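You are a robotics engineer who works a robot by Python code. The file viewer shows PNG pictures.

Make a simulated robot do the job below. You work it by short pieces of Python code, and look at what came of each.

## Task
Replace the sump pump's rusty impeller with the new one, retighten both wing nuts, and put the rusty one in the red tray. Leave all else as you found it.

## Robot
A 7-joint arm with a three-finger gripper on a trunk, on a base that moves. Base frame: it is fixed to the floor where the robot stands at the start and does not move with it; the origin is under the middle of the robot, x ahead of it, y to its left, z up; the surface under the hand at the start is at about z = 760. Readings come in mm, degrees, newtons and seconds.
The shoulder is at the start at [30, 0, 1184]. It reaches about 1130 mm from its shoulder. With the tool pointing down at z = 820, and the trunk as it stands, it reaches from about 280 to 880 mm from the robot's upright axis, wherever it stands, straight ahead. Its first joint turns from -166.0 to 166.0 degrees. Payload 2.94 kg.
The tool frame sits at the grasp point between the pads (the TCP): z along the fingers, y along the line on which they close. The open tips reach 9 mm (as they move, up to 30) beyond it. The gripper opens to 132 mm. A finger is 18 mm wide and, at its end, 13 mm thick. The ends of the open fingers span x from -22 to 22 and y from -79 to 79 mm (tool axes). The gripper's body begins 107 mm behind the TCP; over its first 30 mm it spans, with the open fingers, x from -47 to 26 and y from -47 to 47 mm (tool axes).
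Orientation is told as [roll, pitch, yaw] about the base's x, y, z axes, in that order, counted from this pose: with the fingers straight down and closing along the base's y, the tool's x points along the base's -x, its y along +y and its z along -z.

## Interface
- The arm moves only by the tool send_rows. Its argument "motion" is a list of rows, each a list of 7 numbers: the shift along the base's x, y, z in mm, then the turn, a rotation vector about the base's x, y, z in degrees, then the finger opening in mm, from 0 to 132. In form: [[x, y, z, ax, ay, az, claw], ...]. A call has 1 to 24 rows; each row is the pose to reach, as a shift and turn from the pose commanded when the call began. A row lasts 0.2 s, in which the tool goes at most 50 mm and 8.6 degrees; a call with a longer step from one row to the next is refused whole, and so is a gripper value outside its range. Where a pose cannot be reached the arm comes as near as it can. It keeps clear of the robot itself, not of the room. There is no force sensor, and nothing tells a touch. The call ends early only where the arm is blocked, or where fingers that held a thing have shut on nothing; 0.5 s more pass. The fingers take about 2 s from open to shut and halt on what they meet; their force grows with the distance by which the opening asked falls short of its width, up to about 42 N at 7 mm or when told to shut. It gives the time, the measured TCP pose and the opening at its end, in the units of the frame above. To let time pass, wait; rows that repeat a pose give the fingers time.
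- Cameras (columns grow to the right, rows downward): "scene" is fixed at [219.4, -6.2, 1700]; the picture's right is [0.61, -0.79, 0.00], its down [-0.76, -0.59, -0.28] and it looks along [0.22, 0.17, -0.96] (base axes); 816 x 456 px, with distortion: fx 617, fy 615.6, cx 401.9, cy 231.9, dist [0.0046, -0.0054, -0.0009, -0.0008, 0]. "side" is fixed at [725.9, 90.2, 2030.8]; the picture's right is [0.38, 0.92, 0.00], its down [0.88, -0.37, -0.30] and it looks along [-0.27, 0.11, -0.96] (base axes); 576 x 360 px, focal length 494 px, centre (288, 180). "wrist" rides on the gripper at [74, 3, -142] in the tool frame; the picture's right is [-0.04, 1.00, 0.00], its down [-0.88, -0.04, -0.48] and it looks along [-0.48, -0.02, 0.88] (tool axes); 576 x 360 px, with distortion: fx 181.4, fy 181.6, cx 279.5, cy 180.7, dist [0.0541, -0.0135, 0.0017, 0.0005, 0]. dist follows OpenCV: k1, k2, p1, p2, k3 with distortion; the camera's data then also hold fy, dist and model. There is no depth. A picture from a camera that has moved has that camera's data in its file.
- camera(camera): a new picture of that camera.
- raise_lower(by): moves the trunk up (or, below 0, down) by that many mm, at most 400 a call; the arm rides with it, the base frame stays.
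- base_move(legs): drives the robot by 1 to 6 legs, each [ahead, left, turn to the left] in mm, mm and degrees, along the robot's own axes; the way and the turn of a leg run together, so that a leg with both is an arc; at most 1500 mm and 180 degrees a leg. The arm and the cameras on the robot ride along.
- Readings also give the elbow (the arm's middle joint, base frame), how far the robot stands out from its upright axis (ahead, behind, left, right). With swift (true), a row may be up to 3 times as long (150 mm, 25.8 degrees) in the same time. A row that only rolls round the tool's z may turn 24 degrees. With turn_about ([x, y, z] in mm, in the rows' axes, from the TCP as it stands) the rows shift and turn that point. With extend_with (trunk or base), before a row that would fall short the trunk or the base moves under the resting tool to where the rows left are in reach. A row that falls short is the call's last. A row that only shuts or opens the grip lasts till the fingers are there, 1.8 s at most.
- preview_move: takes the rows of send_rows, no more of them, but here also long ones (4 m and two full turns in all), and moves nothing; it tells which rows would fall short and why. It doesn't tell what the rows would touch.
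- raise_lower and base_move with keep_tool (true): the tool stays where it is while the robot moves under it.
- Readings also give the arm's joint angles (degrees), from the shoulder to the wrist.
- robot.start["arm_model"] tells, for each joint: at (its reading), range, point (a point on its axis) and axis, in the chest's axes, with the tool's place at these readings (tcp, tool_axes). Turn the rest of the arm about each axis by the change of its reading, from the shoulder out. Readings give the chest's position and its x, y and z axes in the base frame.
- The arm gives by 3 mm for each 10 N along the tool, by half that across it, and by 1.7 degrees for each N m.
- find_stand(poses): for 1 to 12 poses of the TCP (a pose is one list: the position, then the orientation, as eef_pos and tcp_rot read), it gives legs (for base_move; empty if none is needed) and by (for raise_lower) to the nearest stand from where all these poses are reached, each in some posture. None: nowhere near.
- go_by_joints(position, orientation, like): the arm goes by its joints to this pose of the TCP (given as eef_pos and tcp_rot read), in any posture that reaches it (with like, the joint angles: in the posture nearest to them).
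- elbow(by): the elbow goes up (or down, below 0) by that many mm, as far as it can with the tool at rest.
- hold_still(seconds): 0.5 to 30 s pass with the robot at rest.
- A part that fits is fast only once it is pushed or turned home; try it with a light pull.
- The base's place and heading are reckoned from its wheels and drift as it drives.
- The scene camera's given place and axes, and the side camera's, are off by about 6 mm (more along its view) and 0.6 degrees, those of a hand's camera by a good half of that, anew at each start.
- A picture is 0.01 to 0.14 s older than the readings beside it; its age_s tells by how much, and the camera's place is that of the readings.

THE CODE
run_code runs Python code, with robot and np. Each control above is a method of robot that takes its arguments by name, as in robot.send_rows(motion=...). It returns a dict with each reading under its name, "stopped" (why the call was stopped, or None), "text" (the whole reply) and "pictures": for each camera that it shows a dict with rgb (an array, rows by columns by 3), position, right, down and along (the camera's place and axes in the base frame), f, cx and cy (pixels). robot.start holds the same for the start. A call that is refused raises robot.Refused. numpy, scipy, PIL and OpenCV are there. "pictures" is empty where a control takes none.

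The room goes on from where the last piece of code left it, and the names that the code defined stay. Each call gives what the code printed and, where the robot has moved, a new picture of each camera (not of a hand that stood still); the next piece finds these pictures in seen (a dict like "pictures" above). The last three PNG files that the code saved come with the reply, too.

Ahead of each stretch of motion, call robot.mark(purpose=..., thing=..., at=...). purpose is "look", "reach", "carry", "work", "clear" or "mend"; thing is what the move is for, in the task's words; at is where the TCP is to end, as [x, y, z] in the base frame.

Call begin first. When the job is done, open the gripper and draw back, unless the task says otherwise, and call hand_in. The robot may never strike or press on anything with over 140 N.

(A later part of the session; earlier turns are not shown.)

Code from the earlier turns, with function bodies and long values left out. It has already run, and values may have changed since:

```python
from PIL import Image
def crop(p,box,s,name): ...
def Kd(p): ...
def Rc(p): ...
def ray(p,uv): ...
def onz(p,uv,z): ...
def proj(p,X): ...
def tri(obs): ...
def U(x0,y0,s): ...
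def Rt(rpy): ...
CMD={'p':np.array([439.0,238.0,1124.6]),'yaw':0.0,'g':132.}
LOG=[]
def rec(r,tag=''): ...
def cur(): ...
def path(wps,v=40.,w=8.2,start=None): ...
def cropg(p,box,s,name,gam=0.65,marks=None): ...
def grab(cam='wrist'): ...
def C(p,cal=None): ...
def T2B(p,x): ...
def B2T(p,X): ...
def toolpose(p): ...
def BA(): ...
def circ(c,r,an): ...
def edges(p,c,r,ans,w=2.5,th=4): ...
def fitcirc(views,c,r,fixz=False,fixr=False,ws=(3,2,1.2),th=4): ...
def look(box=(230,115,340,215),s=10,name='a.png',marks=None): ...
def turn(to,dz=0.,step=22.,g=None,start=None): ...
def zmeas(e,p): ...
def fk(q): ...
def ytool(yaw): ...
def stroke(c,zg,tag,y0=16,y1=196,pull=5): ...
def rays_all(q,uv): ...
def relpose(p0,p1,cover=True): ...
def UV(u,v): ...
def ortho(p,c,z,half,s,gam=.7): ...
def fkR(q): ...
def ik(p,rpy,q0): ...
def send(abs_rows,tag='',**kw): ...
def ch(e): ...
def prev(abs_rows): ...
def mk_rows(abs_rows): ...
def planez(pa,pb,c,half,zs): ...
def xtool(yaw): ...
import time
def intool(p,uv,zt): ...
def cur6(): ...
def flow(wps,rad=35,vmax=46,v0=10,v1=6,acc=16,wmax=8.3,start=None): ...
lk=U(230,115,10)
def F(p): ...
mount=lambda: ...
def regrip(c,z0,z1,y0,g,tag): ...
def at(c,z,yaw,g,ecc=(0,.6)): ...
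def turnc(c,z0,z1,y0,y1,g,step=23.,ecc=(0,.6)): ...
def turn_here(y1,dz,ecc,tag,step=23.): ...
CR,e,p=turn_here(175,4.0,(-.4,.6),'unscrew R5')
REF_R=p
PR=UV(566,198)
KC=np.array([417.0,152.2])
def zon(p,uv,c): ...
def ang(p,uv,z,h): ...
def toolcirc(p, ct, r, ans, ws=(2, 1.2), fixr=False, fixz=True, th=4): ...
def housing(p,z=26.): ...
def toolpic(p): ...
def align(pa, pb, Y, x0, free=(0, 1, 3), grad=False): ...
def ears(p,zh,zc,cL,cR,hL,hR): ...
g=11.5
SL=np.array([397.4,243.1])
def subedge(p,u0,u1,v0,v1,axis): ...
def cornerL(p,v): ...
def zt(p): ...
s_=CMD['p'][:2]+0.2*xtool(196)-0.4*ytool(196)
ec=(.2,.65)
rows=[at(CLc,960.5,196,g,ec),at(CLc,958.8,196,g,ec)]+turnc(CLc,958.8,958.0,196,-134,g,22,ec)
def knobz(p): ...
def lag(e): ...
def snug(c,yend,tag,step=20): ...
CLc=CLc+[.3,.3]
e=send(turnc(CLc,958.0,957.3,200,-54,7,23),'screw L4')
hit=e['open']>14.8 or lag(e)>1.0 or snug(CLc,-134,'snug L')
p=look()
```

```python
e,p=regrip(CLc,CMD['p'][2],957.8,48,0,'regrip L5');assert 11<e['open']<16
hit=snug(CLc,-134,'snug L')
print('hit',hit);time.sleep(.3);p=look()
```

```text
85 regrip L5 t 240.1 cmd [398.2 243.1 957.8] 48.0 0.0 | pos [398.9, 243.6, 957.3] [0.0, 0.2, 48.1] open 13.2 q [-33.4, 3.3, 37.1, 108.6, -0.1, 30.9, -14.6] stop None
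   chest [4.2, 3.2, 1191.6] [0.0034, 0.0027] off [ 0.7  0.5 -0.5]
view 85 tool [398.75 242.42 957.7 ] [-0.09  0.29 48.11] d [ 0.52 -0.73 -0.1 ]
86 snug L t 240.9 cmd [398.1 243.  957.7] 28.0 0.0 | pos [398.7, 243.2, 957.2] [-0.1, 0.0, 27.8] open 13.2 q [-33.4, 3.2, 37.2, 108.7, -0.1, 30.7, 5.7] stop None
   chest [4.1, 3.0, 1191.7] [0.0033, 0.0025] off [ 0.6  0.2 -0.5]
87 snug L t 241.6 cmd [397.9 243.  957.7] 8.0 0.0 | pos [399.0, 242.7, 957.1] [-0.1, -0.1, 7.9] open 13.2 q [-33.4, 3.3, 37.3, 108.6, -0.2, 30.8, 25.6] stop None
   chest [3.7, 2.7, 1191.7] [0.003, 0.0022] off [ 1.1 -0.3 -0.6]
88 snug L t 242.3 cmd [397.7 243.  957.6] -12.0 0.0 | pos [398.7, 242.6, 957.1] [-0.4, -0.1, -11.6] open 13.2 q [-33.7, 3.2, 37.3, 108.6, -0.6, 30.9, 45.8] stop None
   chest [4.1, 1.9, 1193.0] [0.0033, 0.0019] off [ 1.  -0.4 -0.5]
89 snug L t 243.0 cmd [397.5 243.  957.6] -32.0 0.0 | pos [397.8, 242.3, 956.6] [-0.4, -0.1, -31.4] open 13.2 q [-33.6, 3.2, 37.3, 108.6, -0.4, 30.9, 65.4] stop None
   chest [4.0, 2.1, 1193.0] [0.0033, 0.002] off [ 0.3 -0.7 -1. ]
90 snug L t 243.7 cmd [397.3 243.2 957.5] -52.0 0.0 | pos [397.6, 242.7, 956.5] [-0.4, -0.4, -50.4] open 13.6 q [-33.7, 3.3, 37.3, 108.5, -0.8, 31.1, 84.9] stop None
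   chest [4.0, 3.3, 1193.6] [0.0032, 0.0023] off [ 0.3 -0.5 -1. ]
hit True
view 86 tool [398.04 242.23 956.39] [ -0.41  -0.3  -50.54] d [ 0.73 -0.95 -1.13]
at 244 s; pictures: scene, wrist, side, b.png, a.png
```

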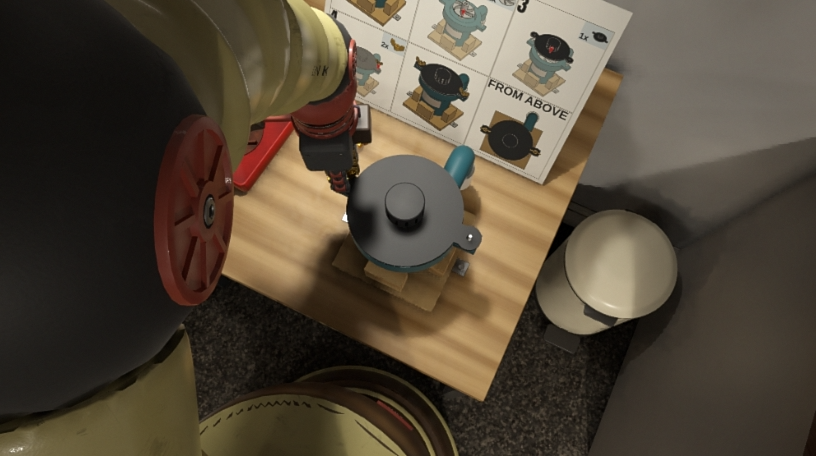

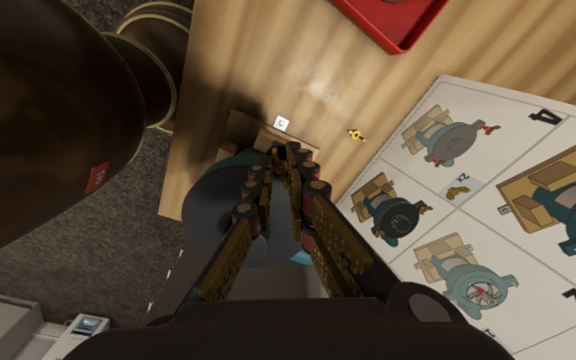

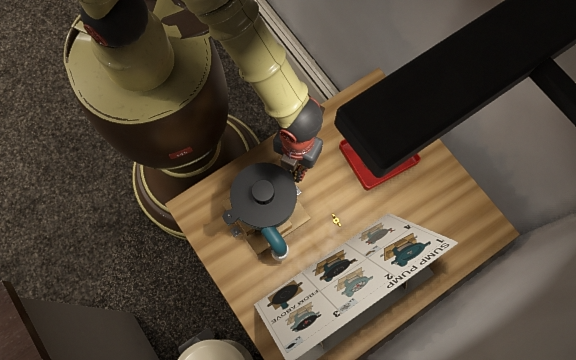

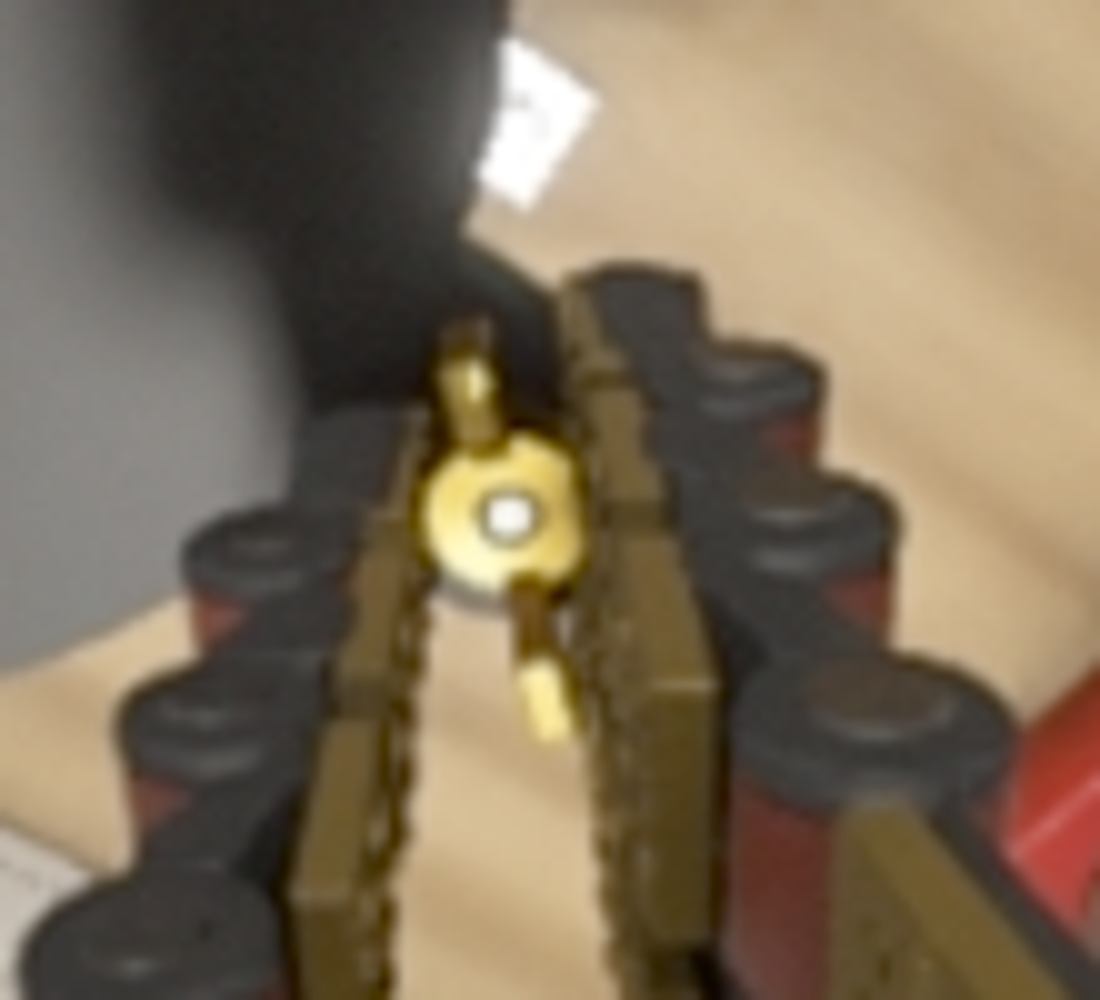

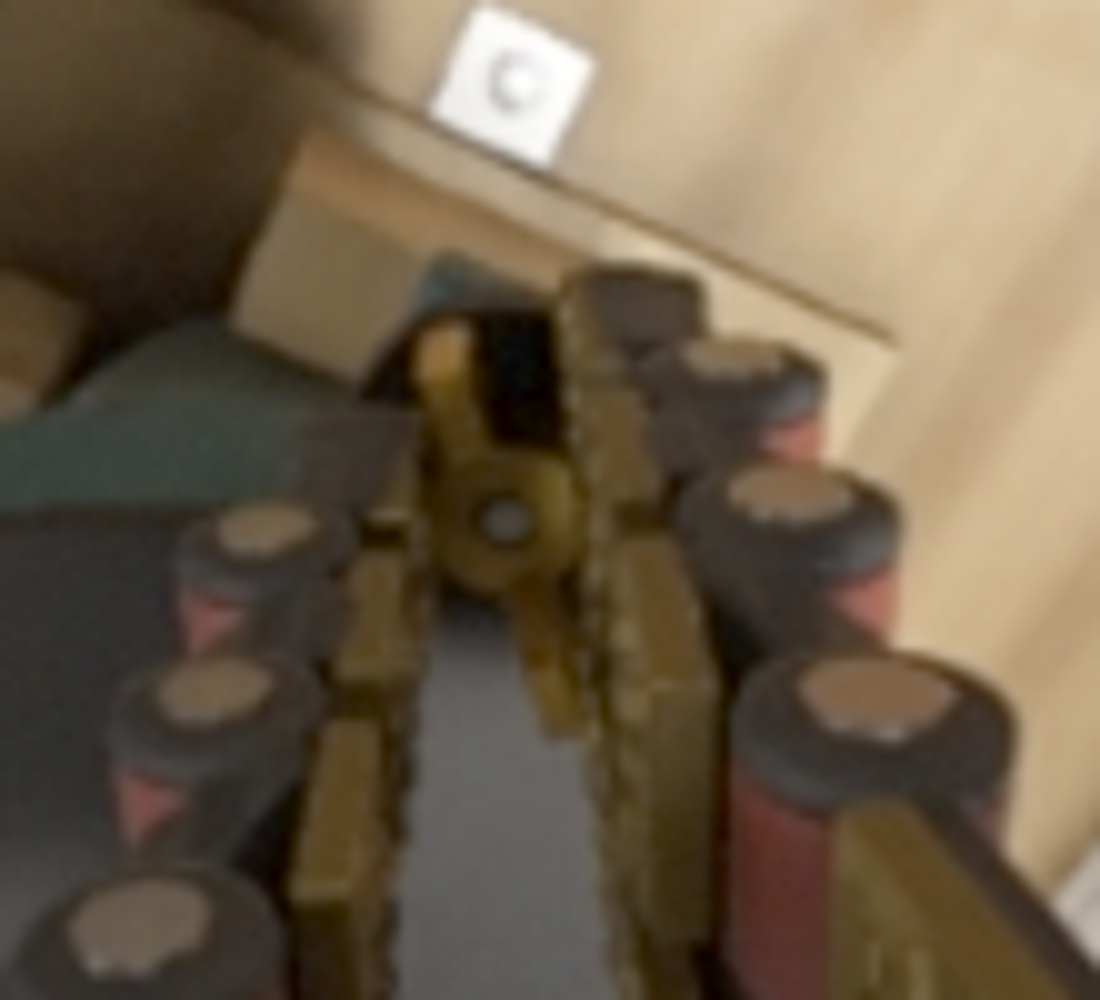

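```python
e=send([at(CLc,CMD['p'][2],-57,0)],'confirm L');time.sleep(.4);p2=look()
Image.fromarray(np.hstack([ortho(F(q),SL,946,24,13) for q in (p,p2)])).save('b.png')
```

```text
91 confirm L t 244.3 cmd [397.3 243.2 957.5] -57.0 0.0 | pos [397.6, 244.2, 957.1] [-0.6, -0.4, -55.7] open 14.4 q [-33.7, 3.4, 37.2, 108.4, -0.7, 31.3, 90.0] stop None
   chest [4.0, 3.6, 1193.6] [0.0032, 0.0025] off [ 0.3  1.  -0.4]
view 87 tool [396.9  243.05 956.52] [ -0.53  -0.38 -55.71] d [-0.38 -0.17 -1.  ]
at 244 s; pictures: scene, wrist, side, a.png, b.png
```

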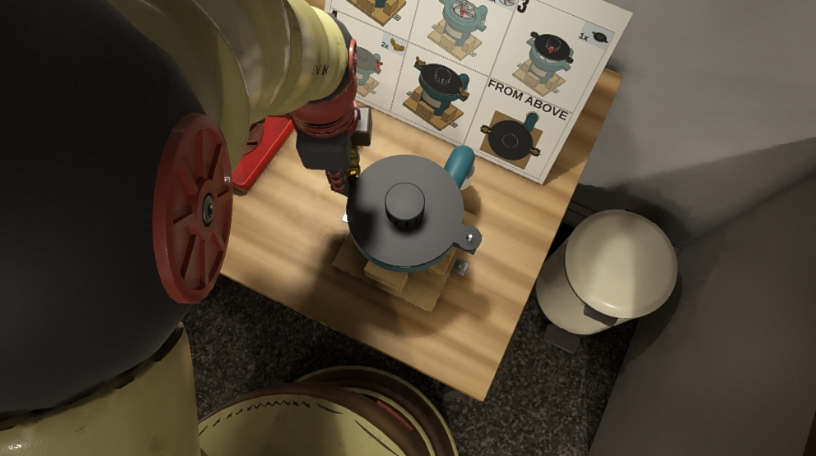

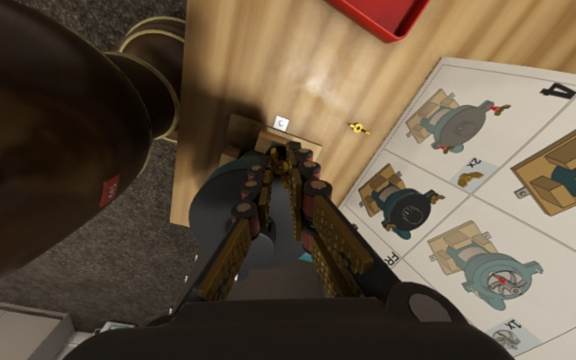

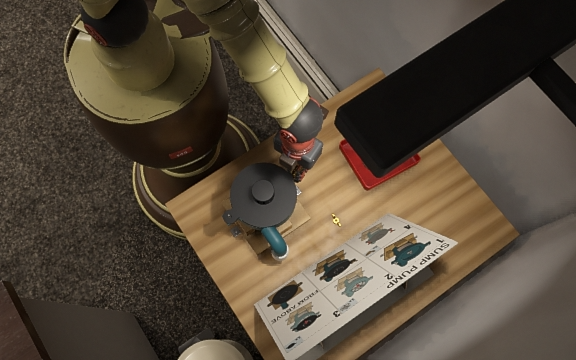

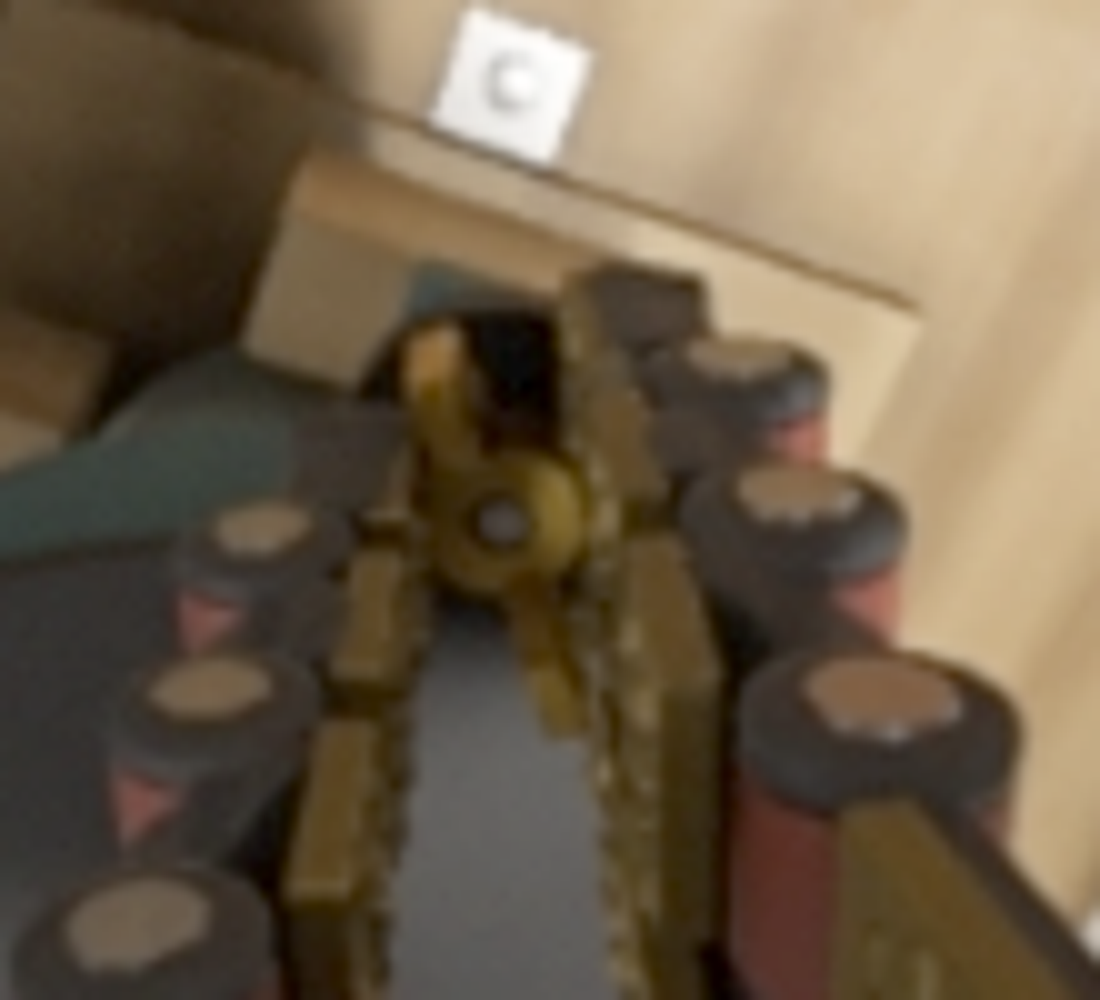

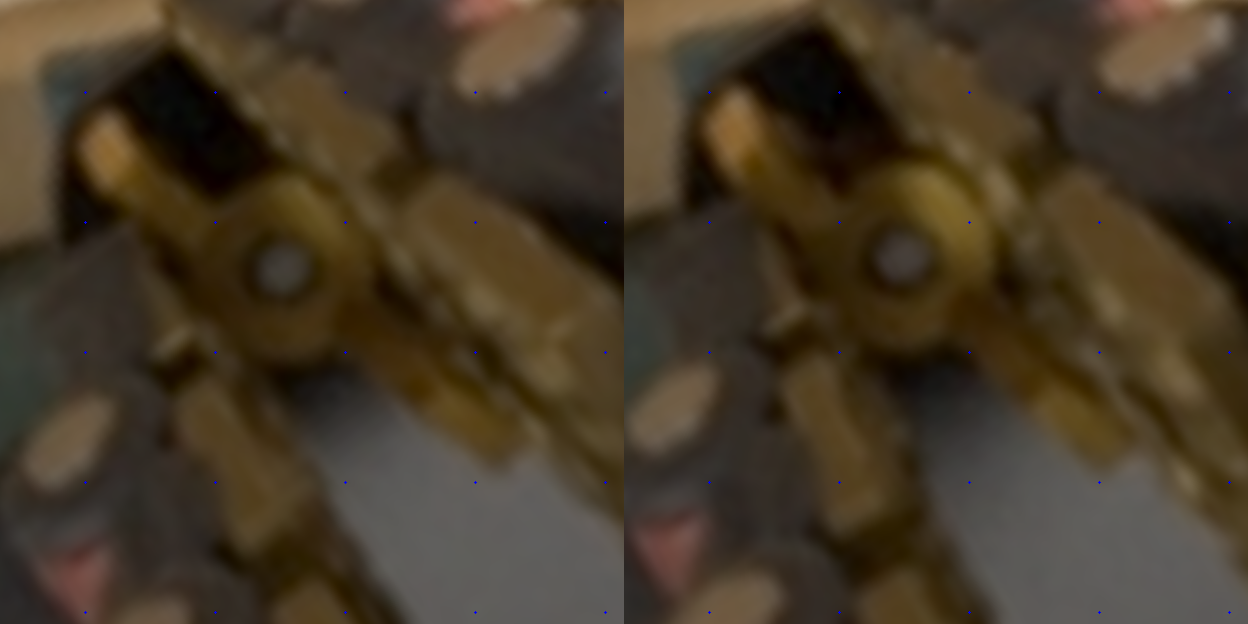

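```python
print(CMD, CLc, CR, PR)
p=look()
```

```text
{'p': array([397.28521168, 243.2201561 , 957.52222222]), 'yaw': -57.0, 'g': 0.0, 'pitch': 0.0, 'R': Rotation.from_matrix(array([[ 0.54463904,  0.83867057,  0.        ],
                            [-0.83867057,  0.54463904, -0.        ],
                            [-0.        ,  0.        ,  1.        ]]))} [397.78841402 243.54693952] [436.17587705  60.66319194] [512.46502723 311.35124195]
view 88 tool [396.9  243.05 956.52] [ -0.53  -0.38 -55.71] d [-0.38 -0.17 -1.  ]
at 244 s; pictures: a.png
```

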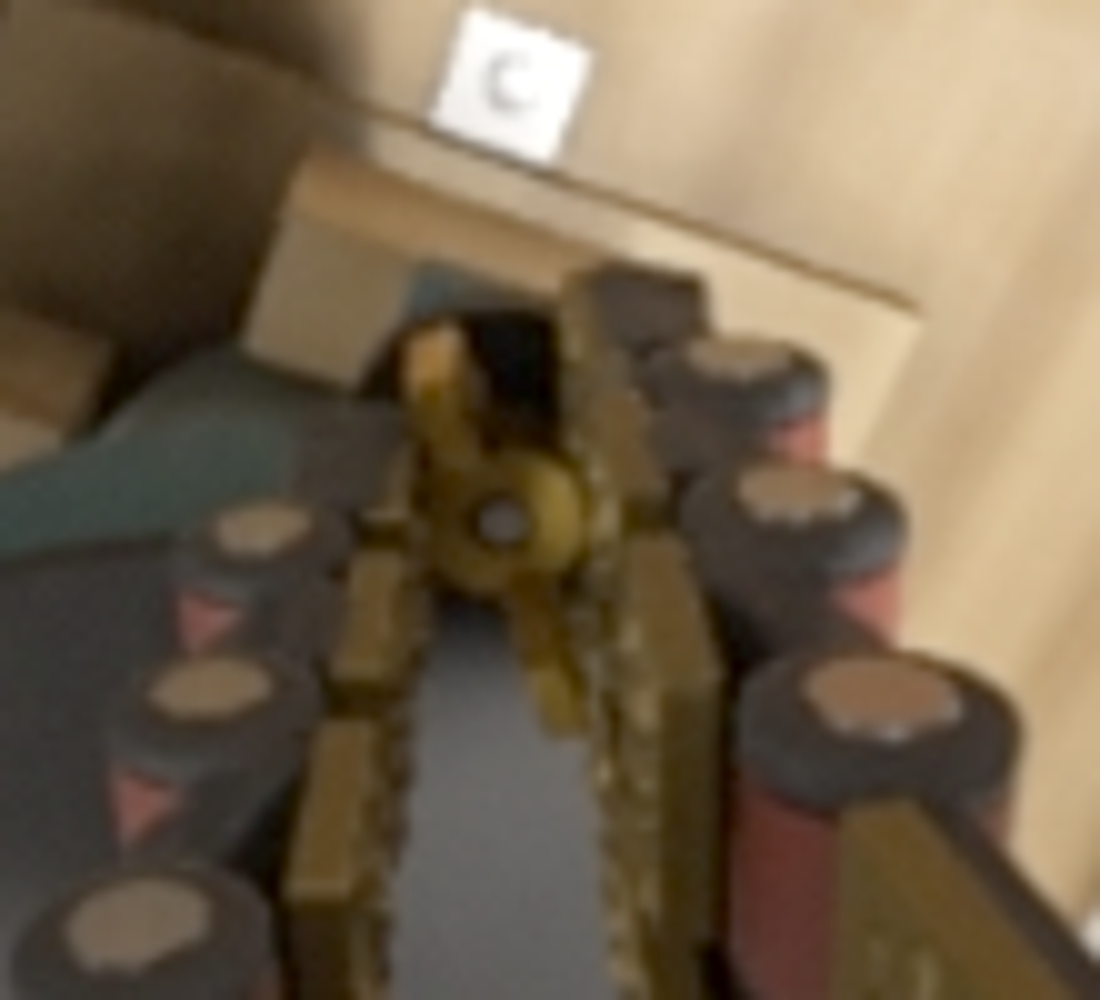

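```python
robot.mark(purpose="work",thing="left wing nut",at=[397.3,243.2,957.5])
e=send([at(CLc,957.5,-60,0),at(CLc,957.5,-63,0)],'L last')
print(lag(e),e['open'])
p=look()
```

```text
92 L last t 244.9 cmd [397.3 243.3 957.5] -63.0 0.0 | pos [397.8, 244.7, 957.2] [-0.2, -0.2, -61.4] open 15.3 q [-33.6, 3.2, 37.3, 108.5, -0.3, 31.1, 95.3] stop None
   chest [5.1, 3.8, 1193.5] [0.0035, 0.0029] off [ 0.5  1.4 -0.3]
1.5999999999999943 15.3
view 89 tool [398.61 243.46 957.79] [ -0.27  -0.3  -61.49] d [1.35 0.18 0.29]
at 245 s; pictures: scene, wrist, side, a.png
```

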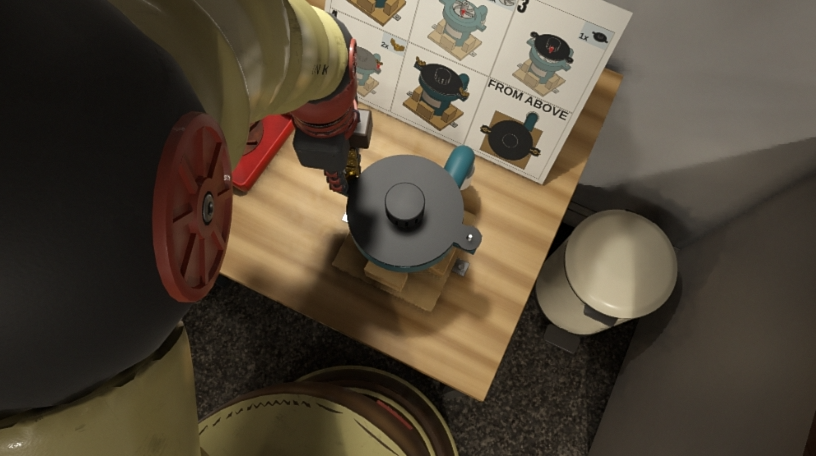

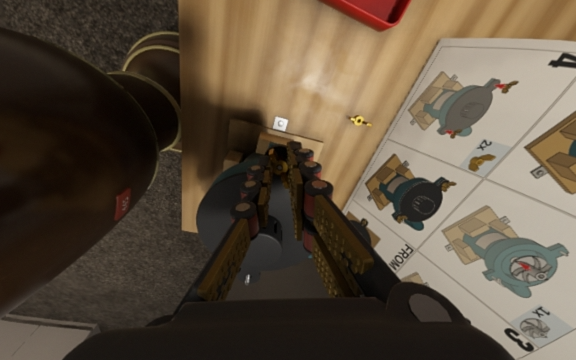

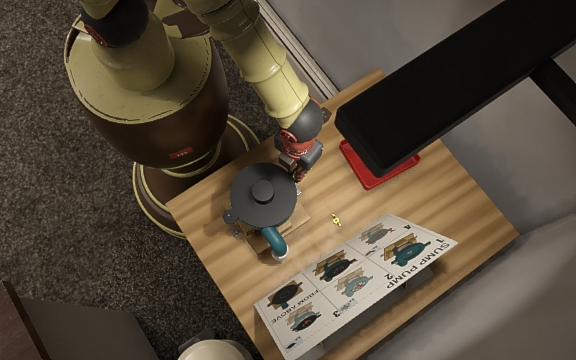

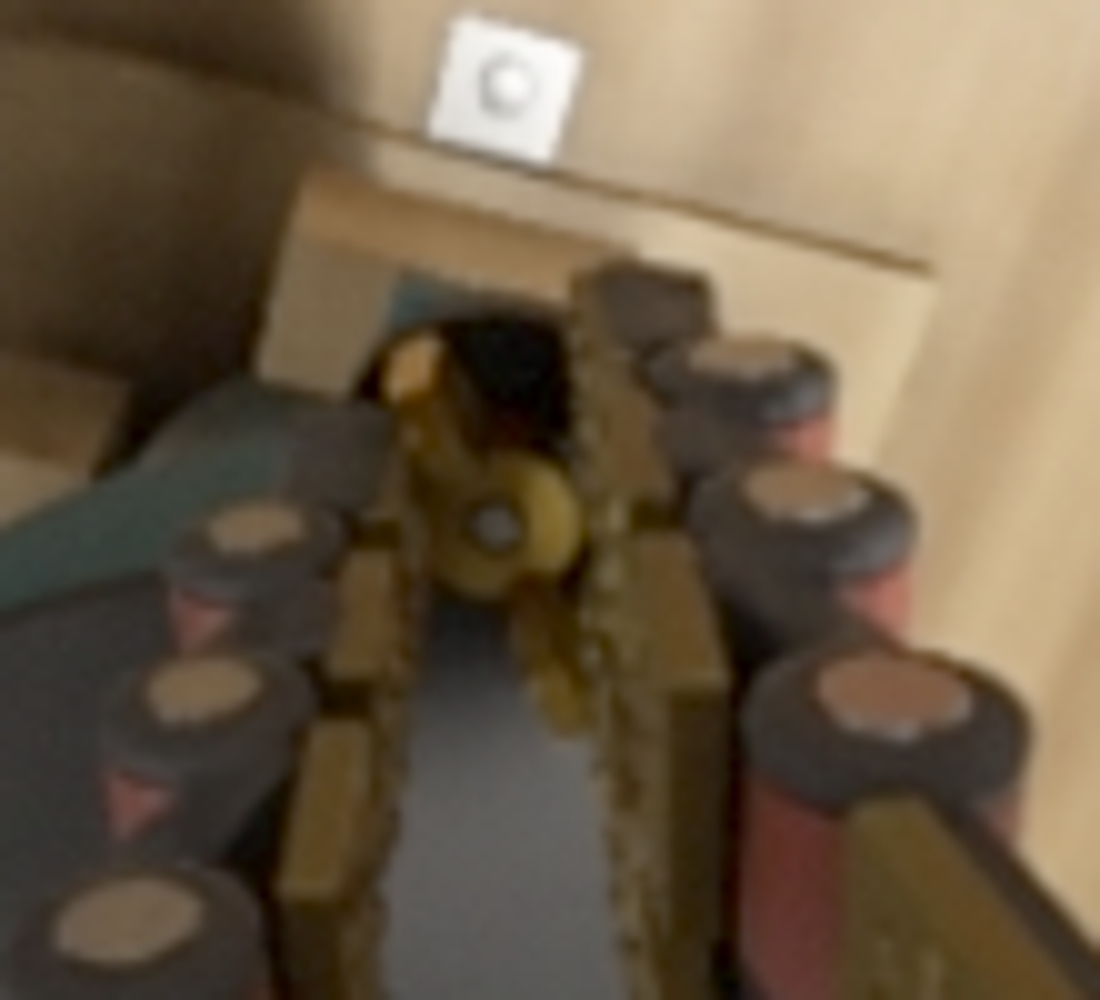

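```python
c0=CMD['p'].copy()
robot.mark(purpose="clear",thing="left wing nut",at=[float(c0[0]),float(c0[1]),float(c0[2])])
e=send([np.r_[cur()[:4],44]],'release L')
rows=flow([[c0[0],c0[1],1005,-50,44],[PR[0],PR[1],1005,80,36],[PR[0],PR[1],850,192,28],[PR[0],PR[1],812,192,28]],rad=[22,50,10],vmax=40,v0=10,v1=6,acc=12,wmax=20)
print(len(rows));print(np.array(rows).round(1))
print(robot.preview_move(motion=mk_rows(rows)[0])['text'])
p=look()
```

```text
93 release L t 245.8 cmd [397.3 243.3 957.5] -63.0 44.0 | pos [397.6, 244.1, 957.2] [0.1, -0.2, -63.0] open 44.0 q [-33.6, 3.0, 37.5, 108.7, -0.3, 30.5, 96.8] stop None
   chest [4.8, 3.5, 1193.4] [0.0033, 0.0027] off [ 0.3  0.8 -0.3]
18
[[ 397.3  243.3  967.2  -60.3   44.     0. ]
 [ 397.3  243.3  982.2  -56.3   44.     0. ]
 [ 405.1  247.9 1002.2  -41.9   43.5    0. ]
 [ 421.6  257.7 1005.   -22.5   42.3    0. ]
 [ 438.8  267.8 1005.    -3.1   41.1    0. ]
 [ 456.   278.  1005.    16.2   39.9    0. ]
 [ 473.1  288.1 1004.9   35.6   38.7    0. ]
 [ 488.3  297.1 1001.9   55.    37.5    0. ]
 [ 500.4  304.2  993.9   74.4   36.3    0. ]
 [ 508.7  309.1  980.1   93.7   35.     0. ]
 [ 512.4  311.3  959.   113.1   33.6    0. ]
 [ 512.5  311.4  932.4  132.5   32.2    0. ]
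 [ 512.5  311.4  905.5  151.9   30.9    0. ]
 [ 512.5  311.4  878.7  171.2   29.5    0. ]
 [ 512.5  311.4  851.2  189.7   28.2    0. ]
 [ 512.5  311.4  828.9  192.    28.     0. ]
 [ 512.5  311.4  817.8  192.    28.     0. ]
 [ 512.5  311.4  812.   192.    28.     0. ]]
every row is in reach
view 90 tool [397.77 243.07 956.35] [  0.07  -0.06 -62.95] d [ 0.51 -0.21 -1.15]
at 246 s; pictures: scene, wrist, side, a.png
```

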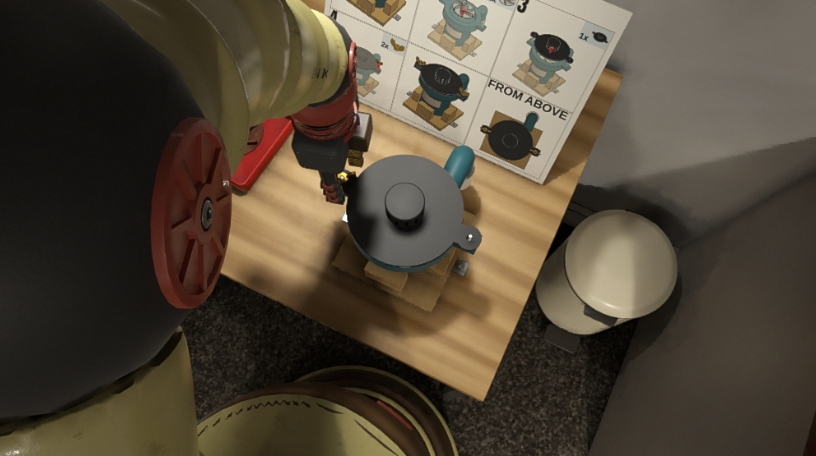

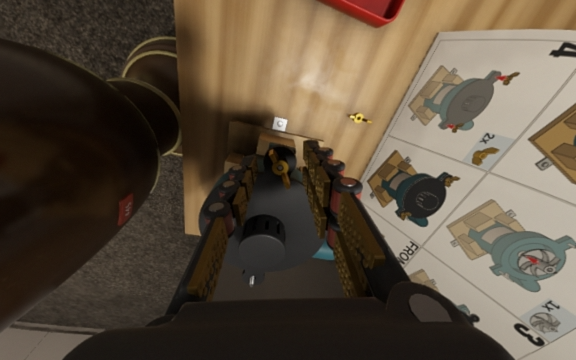

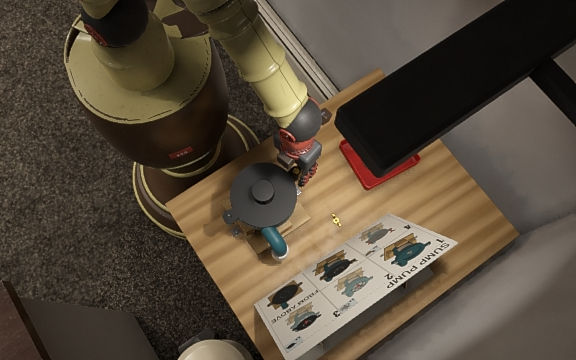

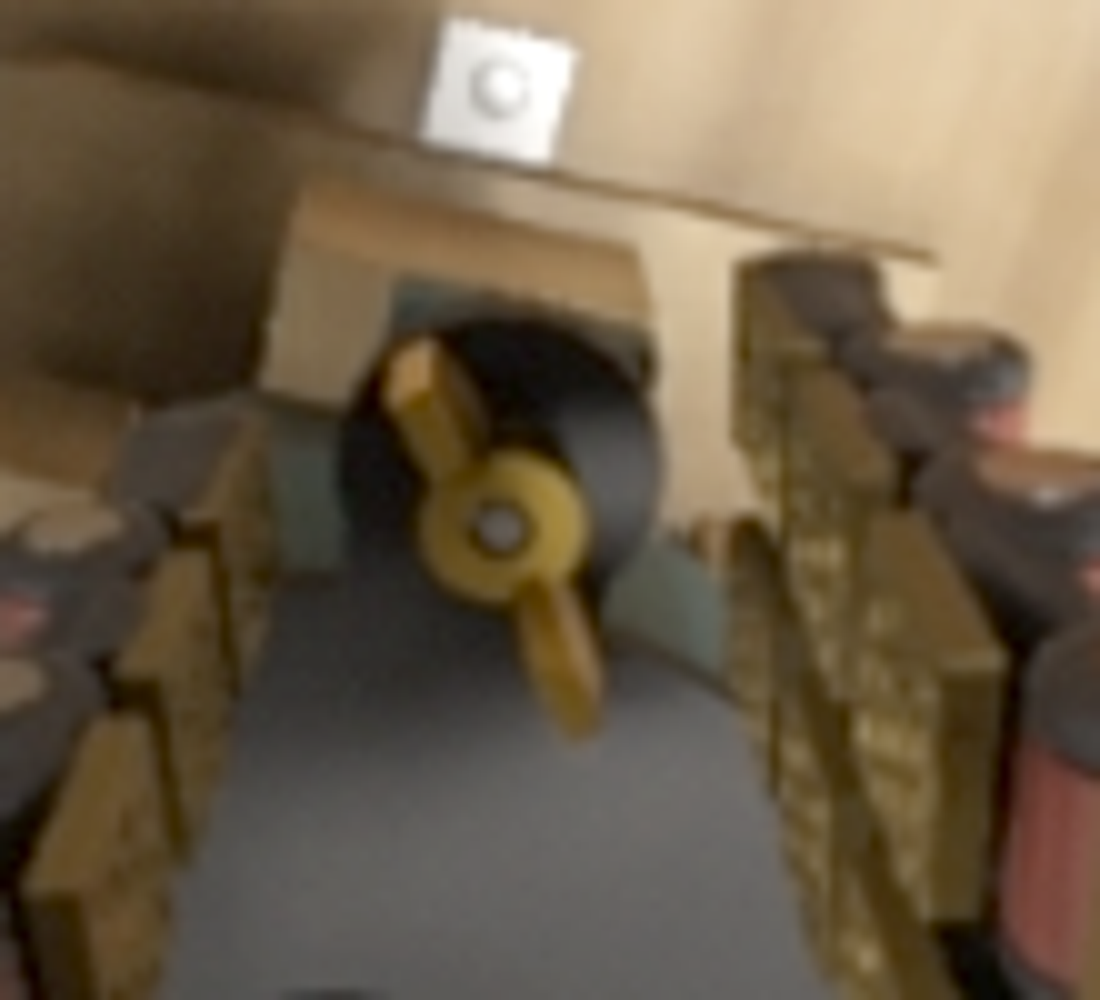

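```python
print(onz(C(p),(359.5,118.5),772))
robot.mark(purpose="reach",thing="right wing nut",at=[float(PR[0]),float(PR[1]),792.3])
e=send(rows,'to R nut',swift=True)
p=look(marks=[[PR[0],PR[1],772]])
```

```text
[514.73394553 309.33740666 772.        ]
94 to R nut t 249.8 cmd [512.5 311.4 812. ] 192.0 28.0 | pos [512.6, 311.8, 811.2] [0.3, -0.1, -167.9] open 28.3 q [-32.9, 31.5, 36.8, 83.8, -0.5, 27.7, -158.8] stop None
   chest [5.4, 4.2, 1193.4] [0.0047, 0.0036] off [ 0.1  0.4 -0.8]
view 91 tool [513.67 310.74 810.24] [   0.25   -0.06 -168.02] d [ 1.2  -0.61 -1.76]
at 250 s; pictures: scene, wrist, side, a.png
```

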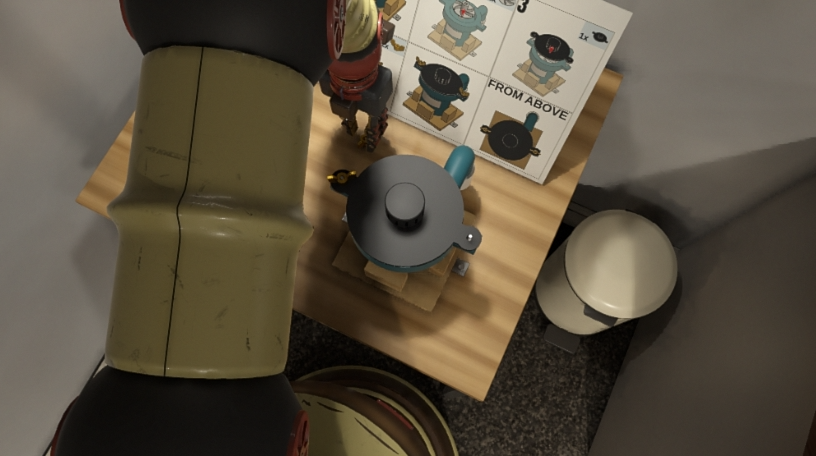

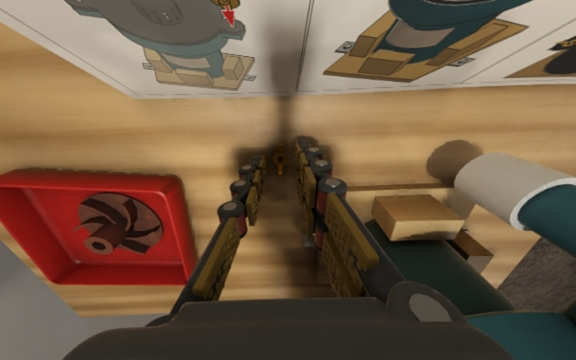

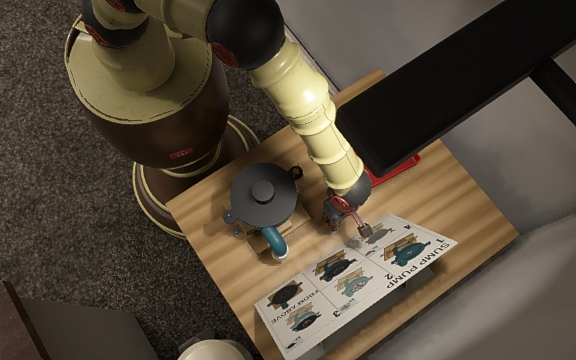

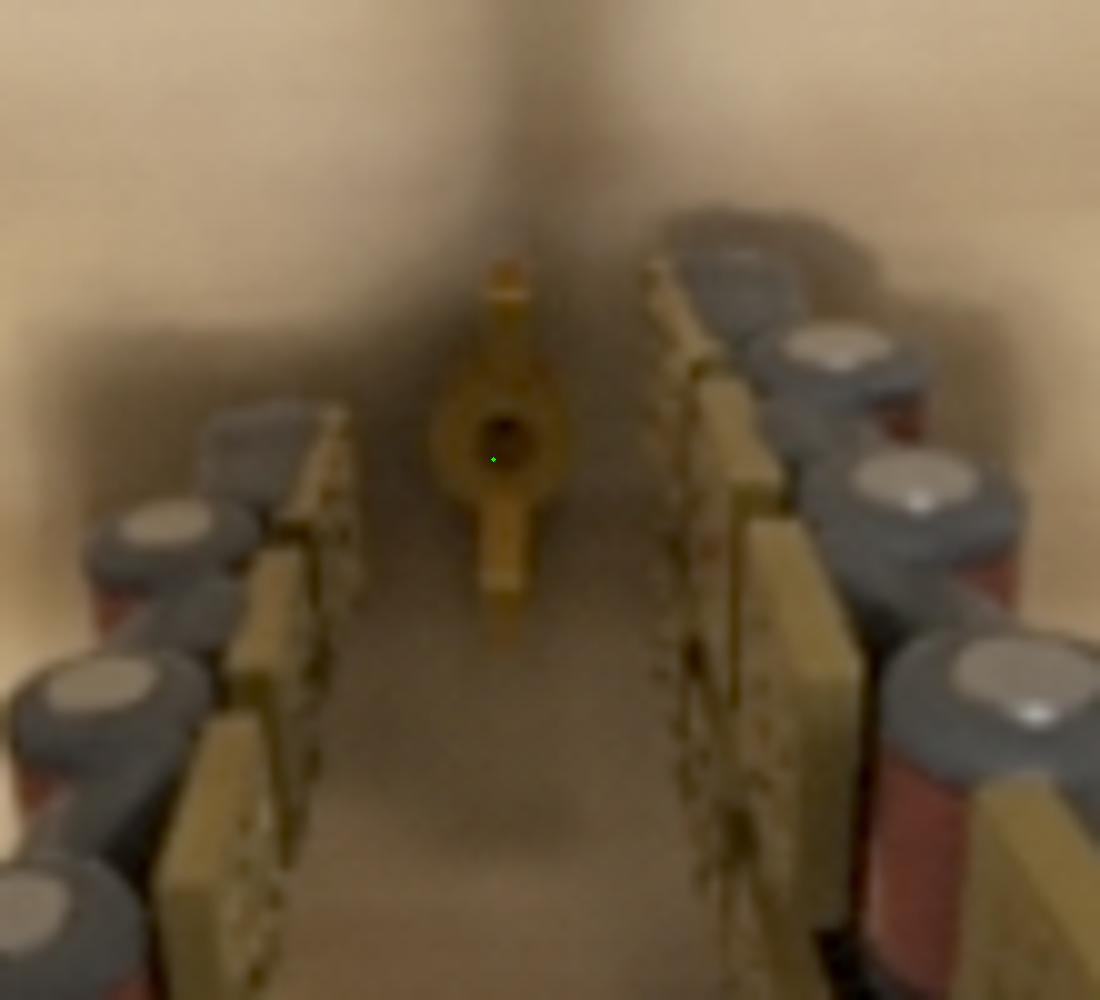

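```python
a=intool(p,lk(505,443),40.0);b=intool(p,lk(507,525),20.3)
print(a,b,a-b)
d=(a-b)[:2]
g=PR+d[0]*xtool(192)+d[1]*ytool(192)
print(g)
if np.linalg.norm(d)<4:
    e=send([[g[0],g[1],802,192,28],[g[0],g[1],795,192,28],[g[0],g[1],792.3,192,28]],'down R nut')
    p=look()
```

```text
[-0.04019387  0.31206213 40.        ] [-0.14753683  0.38766927 20.3       ] [ 0.10734296 -0.07560714 19.7       ]
[512.55430489 311.44751474]
95 down R nut t 250.7 cmd [512.6 311.4 792.3] 192.0 28.0 | pos [512.0, 311.0, 790.3] [0.3, -0.1, -168.0] open 28.3 q [-33.0, 33.5, 37.4, 82.8, -0.5, 26.2, -158.6] stop None
   chest [5.5, 4.3, 1193.3] [0.0048, 0.0037] off [-0.6 -0.4 -2. ]
view 92 tool [512.48 310.66 791.49] [   0.25   -0.03 -167.94] d [-0.08 -0.78 -0.81]
at 251 s; pictures: scene, wrist, side, a.png
```

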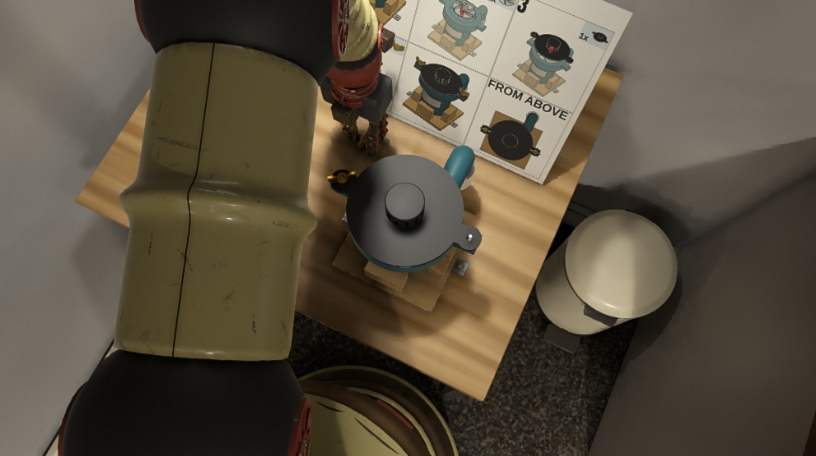

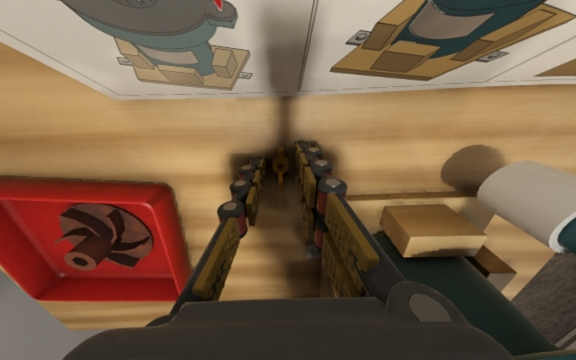

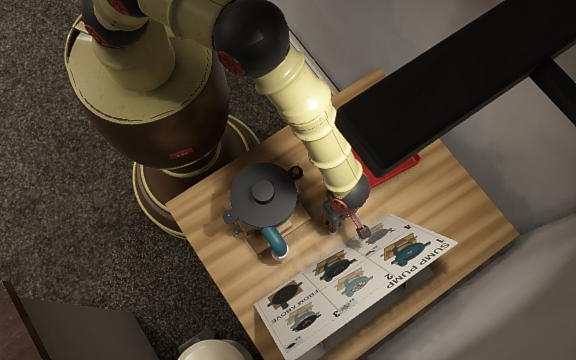

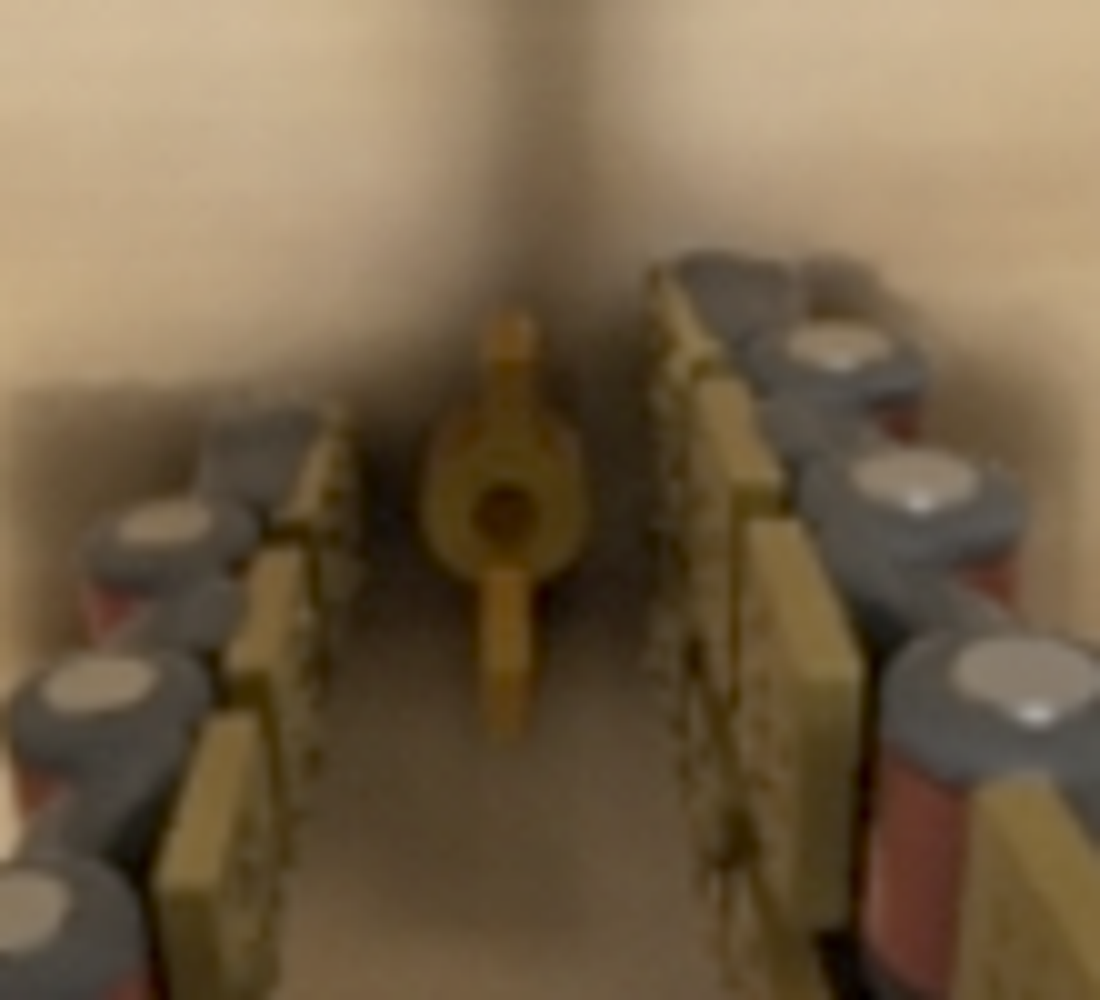

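```python
a=intool(p,lk(506,512),20.3);print(a,a-b)
g2=g+1.1*xtool(192)
e=send([[g2[0],g2[1],792.3,192,24],[g2[0],g2[1],792.3,192,11.5]],'grip R nut')
p=look()
cropg(REF_R,(230,115,340,215),10,'b.png')
for k in LOG[-22:]:
    print({kk:(np.round(v,1).tolist() if isinstance(v,(np.ndarray,list)) else v) for kk,v in k.items() if kk in('tag','cmd','yaw','g','pos','open','rot')})
```

```text
0.34202014,  0.        ],
                            [-0.34202014, -0.93969262,  0.        ],
                            [ 0.        ,  0.        ,  1.        ]]))}, 'pos': [396.6, 242.9, 957.3], 'rot': [0.3, -0.2, -159.9], 'open': 13.6}
{'tag': 'screw L3', 'cmd': {'p': array([397.05681014, 243.66373454, 957.2       ]), 'yaw': -134.0, 'g': 8.0, 'pitch': 0.0, 'R': Rotation.from_matrix(array([[-0.69465837,  0.7193398 ,  0.        ],
                            [-0.7193398 , -0.69465837, -0.        ],
                            [-0.        ,  0.        ,  1.        ]]))}, 'pos': [396.3, 242.7, 956.5], 'rot': [0.0, -0.3, -134.3], 'open': 13.6}
{'tag': 'regrip L4', 'cmd': {'p': array([397.58320193, 244.11075509, 958.        ]), 'yaw': 200.0, 'g': 7.0, 'pitch': 0.0, 'R': Rotation.from_matrix(array([[-0.93969262,  0.34202014,  0.        ],
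                            [-0.34202014, -0.93969262,  0.        ],
                            [ 0.        ,  0.        ,  1.        ]]))}, 'pos': [397.4, 243.9, 957.0], 'rot': [0.2, -0.2, -159.8], 'open': 13.2}
{'tag': 'screw L4', 'cmd': {'p': array([397.30300382, 243.19426837, 957.3       ]), 'yaw': -54.0, 'g': 7.0, 'pitch': 0.0, 'R': Rotation.from_matrix(array([[ 0.58778525,  0.80901699,  0.        ],
                            [-0.80901699,  0.58778525, -0.        ],
                            [-0.        ,  0.        ,  1.        ]]))}, 'pos': [396.3, 243.9, 956.0], 'rot': [-0.2, -0.1, -54.2], 'open': 13.2}
{'tag': 'snug L', 'cmd': {'p': array([397.211657  , 243.3815571 , 957.24444444]), 'yaw': -74.0, 'g': 7.0, 'pitch': 0.0, 'R': Rotation.from_matrix(array([[ 0.27563736,  0.9612617 ,  0.        ],
                            [-0.9612617 ,  0.27563736, -0.        ],
                            [-0.        ,  0.        ,  1.        ]]))}, 'pos': [396.1, 244.1, 955.9], 'rot': [0.0, -0.1, -73.9], 'open': 13.2}
{'tag': 'snug L', 'cmd': {'p': array([397.18987559, 243.5887934 , 957.18888889]), 'yaw': -94.0, 'g': 7.0, 'pitch': 0.0, 'R': Rotation.from_matrix(array([[-0.06975647,  0.99756405,  0.        ],
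                            [-0.99756405, -0.06975647, -0.        ],
                            [-0.        ,  0.        ,  1.        ]]))}, 'pos': [396.1, 244.4, 955.9], 'rot': [-0.3, -0.4, -94.1], 'open': 13.2}
{'tag': 'snug L', 'cmd': {'p': array([397.24028674, 243.7909815 , 957.13333333]), 'yaw': -114.0, 'g': 7.0, 'pitch': 0.0, 'R': Rotation.from_matrix(array([[-0.40673664,  0.91354546,  0.        ],
                            [-0.91354546, -0.40673664, -0.        ],
                            [-0.        ,  0.        ,  1.        ]]))}, 'pos': [396.9, 244.8, 954.9], 'rot': [-0.3, -0.2, -114.3], 'open': 13.2}
{'tag': 'snug L', 'cmd': {'p': array([397.35681014, 243.96373454, 957.07777778]), 'yaw': -134.0, 'g': 7.0, 'pitch': 0.0, 'R': Rotation.from_matrix(array([[-0.69465837,  0.7193398 ,  0.        ],
                            [-0.7193398 , -0.69465837, -0.        ],
                            [-0.        ,  0.        ,  1.        ]]))}, 'pos': [397.0, 245.1, 954.9], 'rot': [-0.2, -0.2, -134.2], 'open': 13.2}
{'tag': 'regrip L5', 'cmd': {'p': array([398.23430091, 243.14546115, 957.8       ]), 'yaw': 48.0, 'g': 0.0, 'pitch': 0.0, 'R': Rotation.from_matrix(array([[ 0.66913061, -0.74314483,  0.        ],
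                            [ 0.74314483,  0.66913061,  0.        ],
                            [ 0.        ,  0.        ,  1.        ]]))}, 'pos': [398.9, 243.6, 957.3], 'rot': [0.0, 0.2, 48.1], 'open': 13.2}
{'tag': 'snug L', 'cmd': {'p': array([398.07009696, 243.01717096, 957.74444444]), 'yaw': 28.0, 'g': 0.0, 'pitch': 0.0, 'R': Rotation.from_matrix(array([[ 0.88294759, -0.46947156,  0.        ],
                            [ 0.46947156,  0.88294759,  0.        ],
                            [ 0.        ,  0.        ,  1.        ]]))}, 'pos': [398.7, 243.2, 957.2], 'rot': [-0.1, 0.0, 27.8], 'open': 13.2}
{'tag': 'snug L', 'cmd': {'p': array([397.87191788, 242.95277868, 957.68888889]), 'yaw': 8.0, 'g': 0.0, 'pitch': 0.0, 'R': Rotation.from_matrix(array([[ 0.99026807, -0.1391731 ,  0.        ],
                            [ 0.1391731 ,  0.99026807,  0.        ],
                            [ 0.        ,  0.        ,  1.        ]]))}, 'pos': [399.0, 242.7, 957.1], 'rot': [-0.1, -0.1, 7.9], 'open': 13.2}
{'tag': 'snug L', 'cmd': {'p': array([397.663667  , 242.96005096, 957.63333333]), 'yaw': -12.0, 'g': 0.0, 'pitch': 0.0, 'R': Rotation.from_matrix(array([[ 0.9781476 ,  0.20791169,  0.        ],
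                            [-0.20791169,  0.9781476 , -0.        ],
                            [-0.        ,  0.        ,  1.        ]]))}, 'pos': [398.7, 242.6, 957.1], 'rot': [-0.4, -0.1, -11.6], 'open': 13.2}
{'tag': 'snug L', 'cmd': {'p': array([397.47046246, 243.03811066, 957.57777778]), 'yaw': -32.0, 'g': 0.0, 'pitch': 0.0, 'R': Rotation.from_matrix(array([[ 0.8480481 ,  0.52991926,  0.        ],
                            [-0.52991926,  0.8480481 , -0.        ],
                            [-0.        ,  0.        ,  1.        ]]))}, 'pos': [397.8, 242.3, 956.6], 'rot': [-0.4, -0.1, -31.4], 'open': 13.2}
{'tag': 'snug L', 'cmd': {'p': array([397.31560757, 243.17754263, 957.52222222]), 'yaw': -52.0, 'g': 0.0, 'pitch': 0.0, 'R': Rotation.from_matrix(array([[ 0.61566148,  0.78801075,  0.        ],
                            [-0.78801075,  0.61566148, -0.        ],
                            [-0.        ,  0.        ,  1.        ]]))}, 'pos': [397.6, 242.7, 956.5], 'rot': [-0.4, -0.4, -50.4], 'open': 13.6}
{'tag': 'confirm L', 'cmd': {'p': array([397.28521168, 243.2201561 , 957.52222222]), 'yaw': -57.0, 'g': 0.0, 'pitch': 0.0, 'R': Rotation.from_matrix(array([[ 0.54463904,  0.83867057,  0.        ],
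                            [-0.83867057,  0.54463904, -0.        ],
                            [-0.        ,  0.        ,  1.        ]]))}, 'pos': [397.6, 244.2, 957.1], 'rot': [-0.6, -0.4, -55.7], 'open': 14.4}
{'tag': 'L last', 'cmd': {'p': array([397.2538101 , 243.27454522, 957.5       ]), 'yaw': -63.0, 'g': 0.0, 'pitch': 0.0, 'R': Rotation.from_matrix(array([[ 0.4539905 ,  0.89100652,  0.        ],
                            [-0.89100652,  0.4539905 , -0.        ],
                            [-0.        ,  0.        ,  1.        ]]))}, 'pos': [397.8, 244.7, 957.2], 'rot': [-0.2, -0.2, -61.4], 'open': 15.3}
{'tag': 'release L', 'cmd': {'p': array([397.2538101 , 243.27454522, 957.5       ]), 'yaw': -63.0, 'g': 44.0, 'pitch': 0.0, 'R': Rotation.from_matrix(array([[ 0.4539905 ,  0.89100652,  0.        ],
                            [-0.89100652,  0.4539905 , -0.        ],
                            [-0.        ,  0.        ,  1.        ]]))}, 'pos': [397.6, 244.1, 957.2], 'rot': [0.1, -0.2, -63.0], 'open': 44.0}
{'tag': 'to R nut', 'cmd': {'p': array([512.465, 311.351, 812.   ]), 'yaw': 192.0, 'g': 28.0, 'pitch': 0.0, 'R': Rotation.from_matrix(array([[-0.9781476 ,  0.20791169,  0.        ],
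                            [-0.20791169, -0.9781476 ,  0.        ],
                            [ 0.        ,  0.        ,  1.        ]]))}, 'pos': [512.6, 311.8, 811.2], 'rot': [0.3, -0.1, -167.9], 'open': 28.3}
{'tag': 'down R nut', 'cmd': {'p': array([512.55430489, 311.44751474, 792.3       ]), 'yaw': 192.0, 'g': 28.0, 'pitch': 0.0, 'R': Rotation.from_matrix(array([[-0.9781476 ,  0.20791169,  0.        ],
                            [-0.20791169, -0.9781476 ,  0.        ],
                            [ 0.        ,  0.        ,  1.        ]]))}, 'pos': [512.0, 311.0, 790.3], 'rot': [0.3, -0.1, -168.0], 'open': 28.3}
{'tag': 'grip R nut', 'cmd': {'p': array([513.63026725, 311.6762176 , 792.3       ]), 'yaw': 192.0, 'g': 11.5, 'pitch': 0.0, 'R': Rotation.from_matrix(array([[-0.9781476 ,  0.20791169,  0.        ],
                            [-0.20791169, -0.9781476 ,  0.        ],
                            [ 0.        ,  0.        ,  1.        ]]))}, 'pos': [513.8, 311.7, 789.7], 'rot': [0.3, -0.1, -168.0], 'open': 13.7}
at 252 s; pictures: scene, wrist, side, a.png, b.png
```

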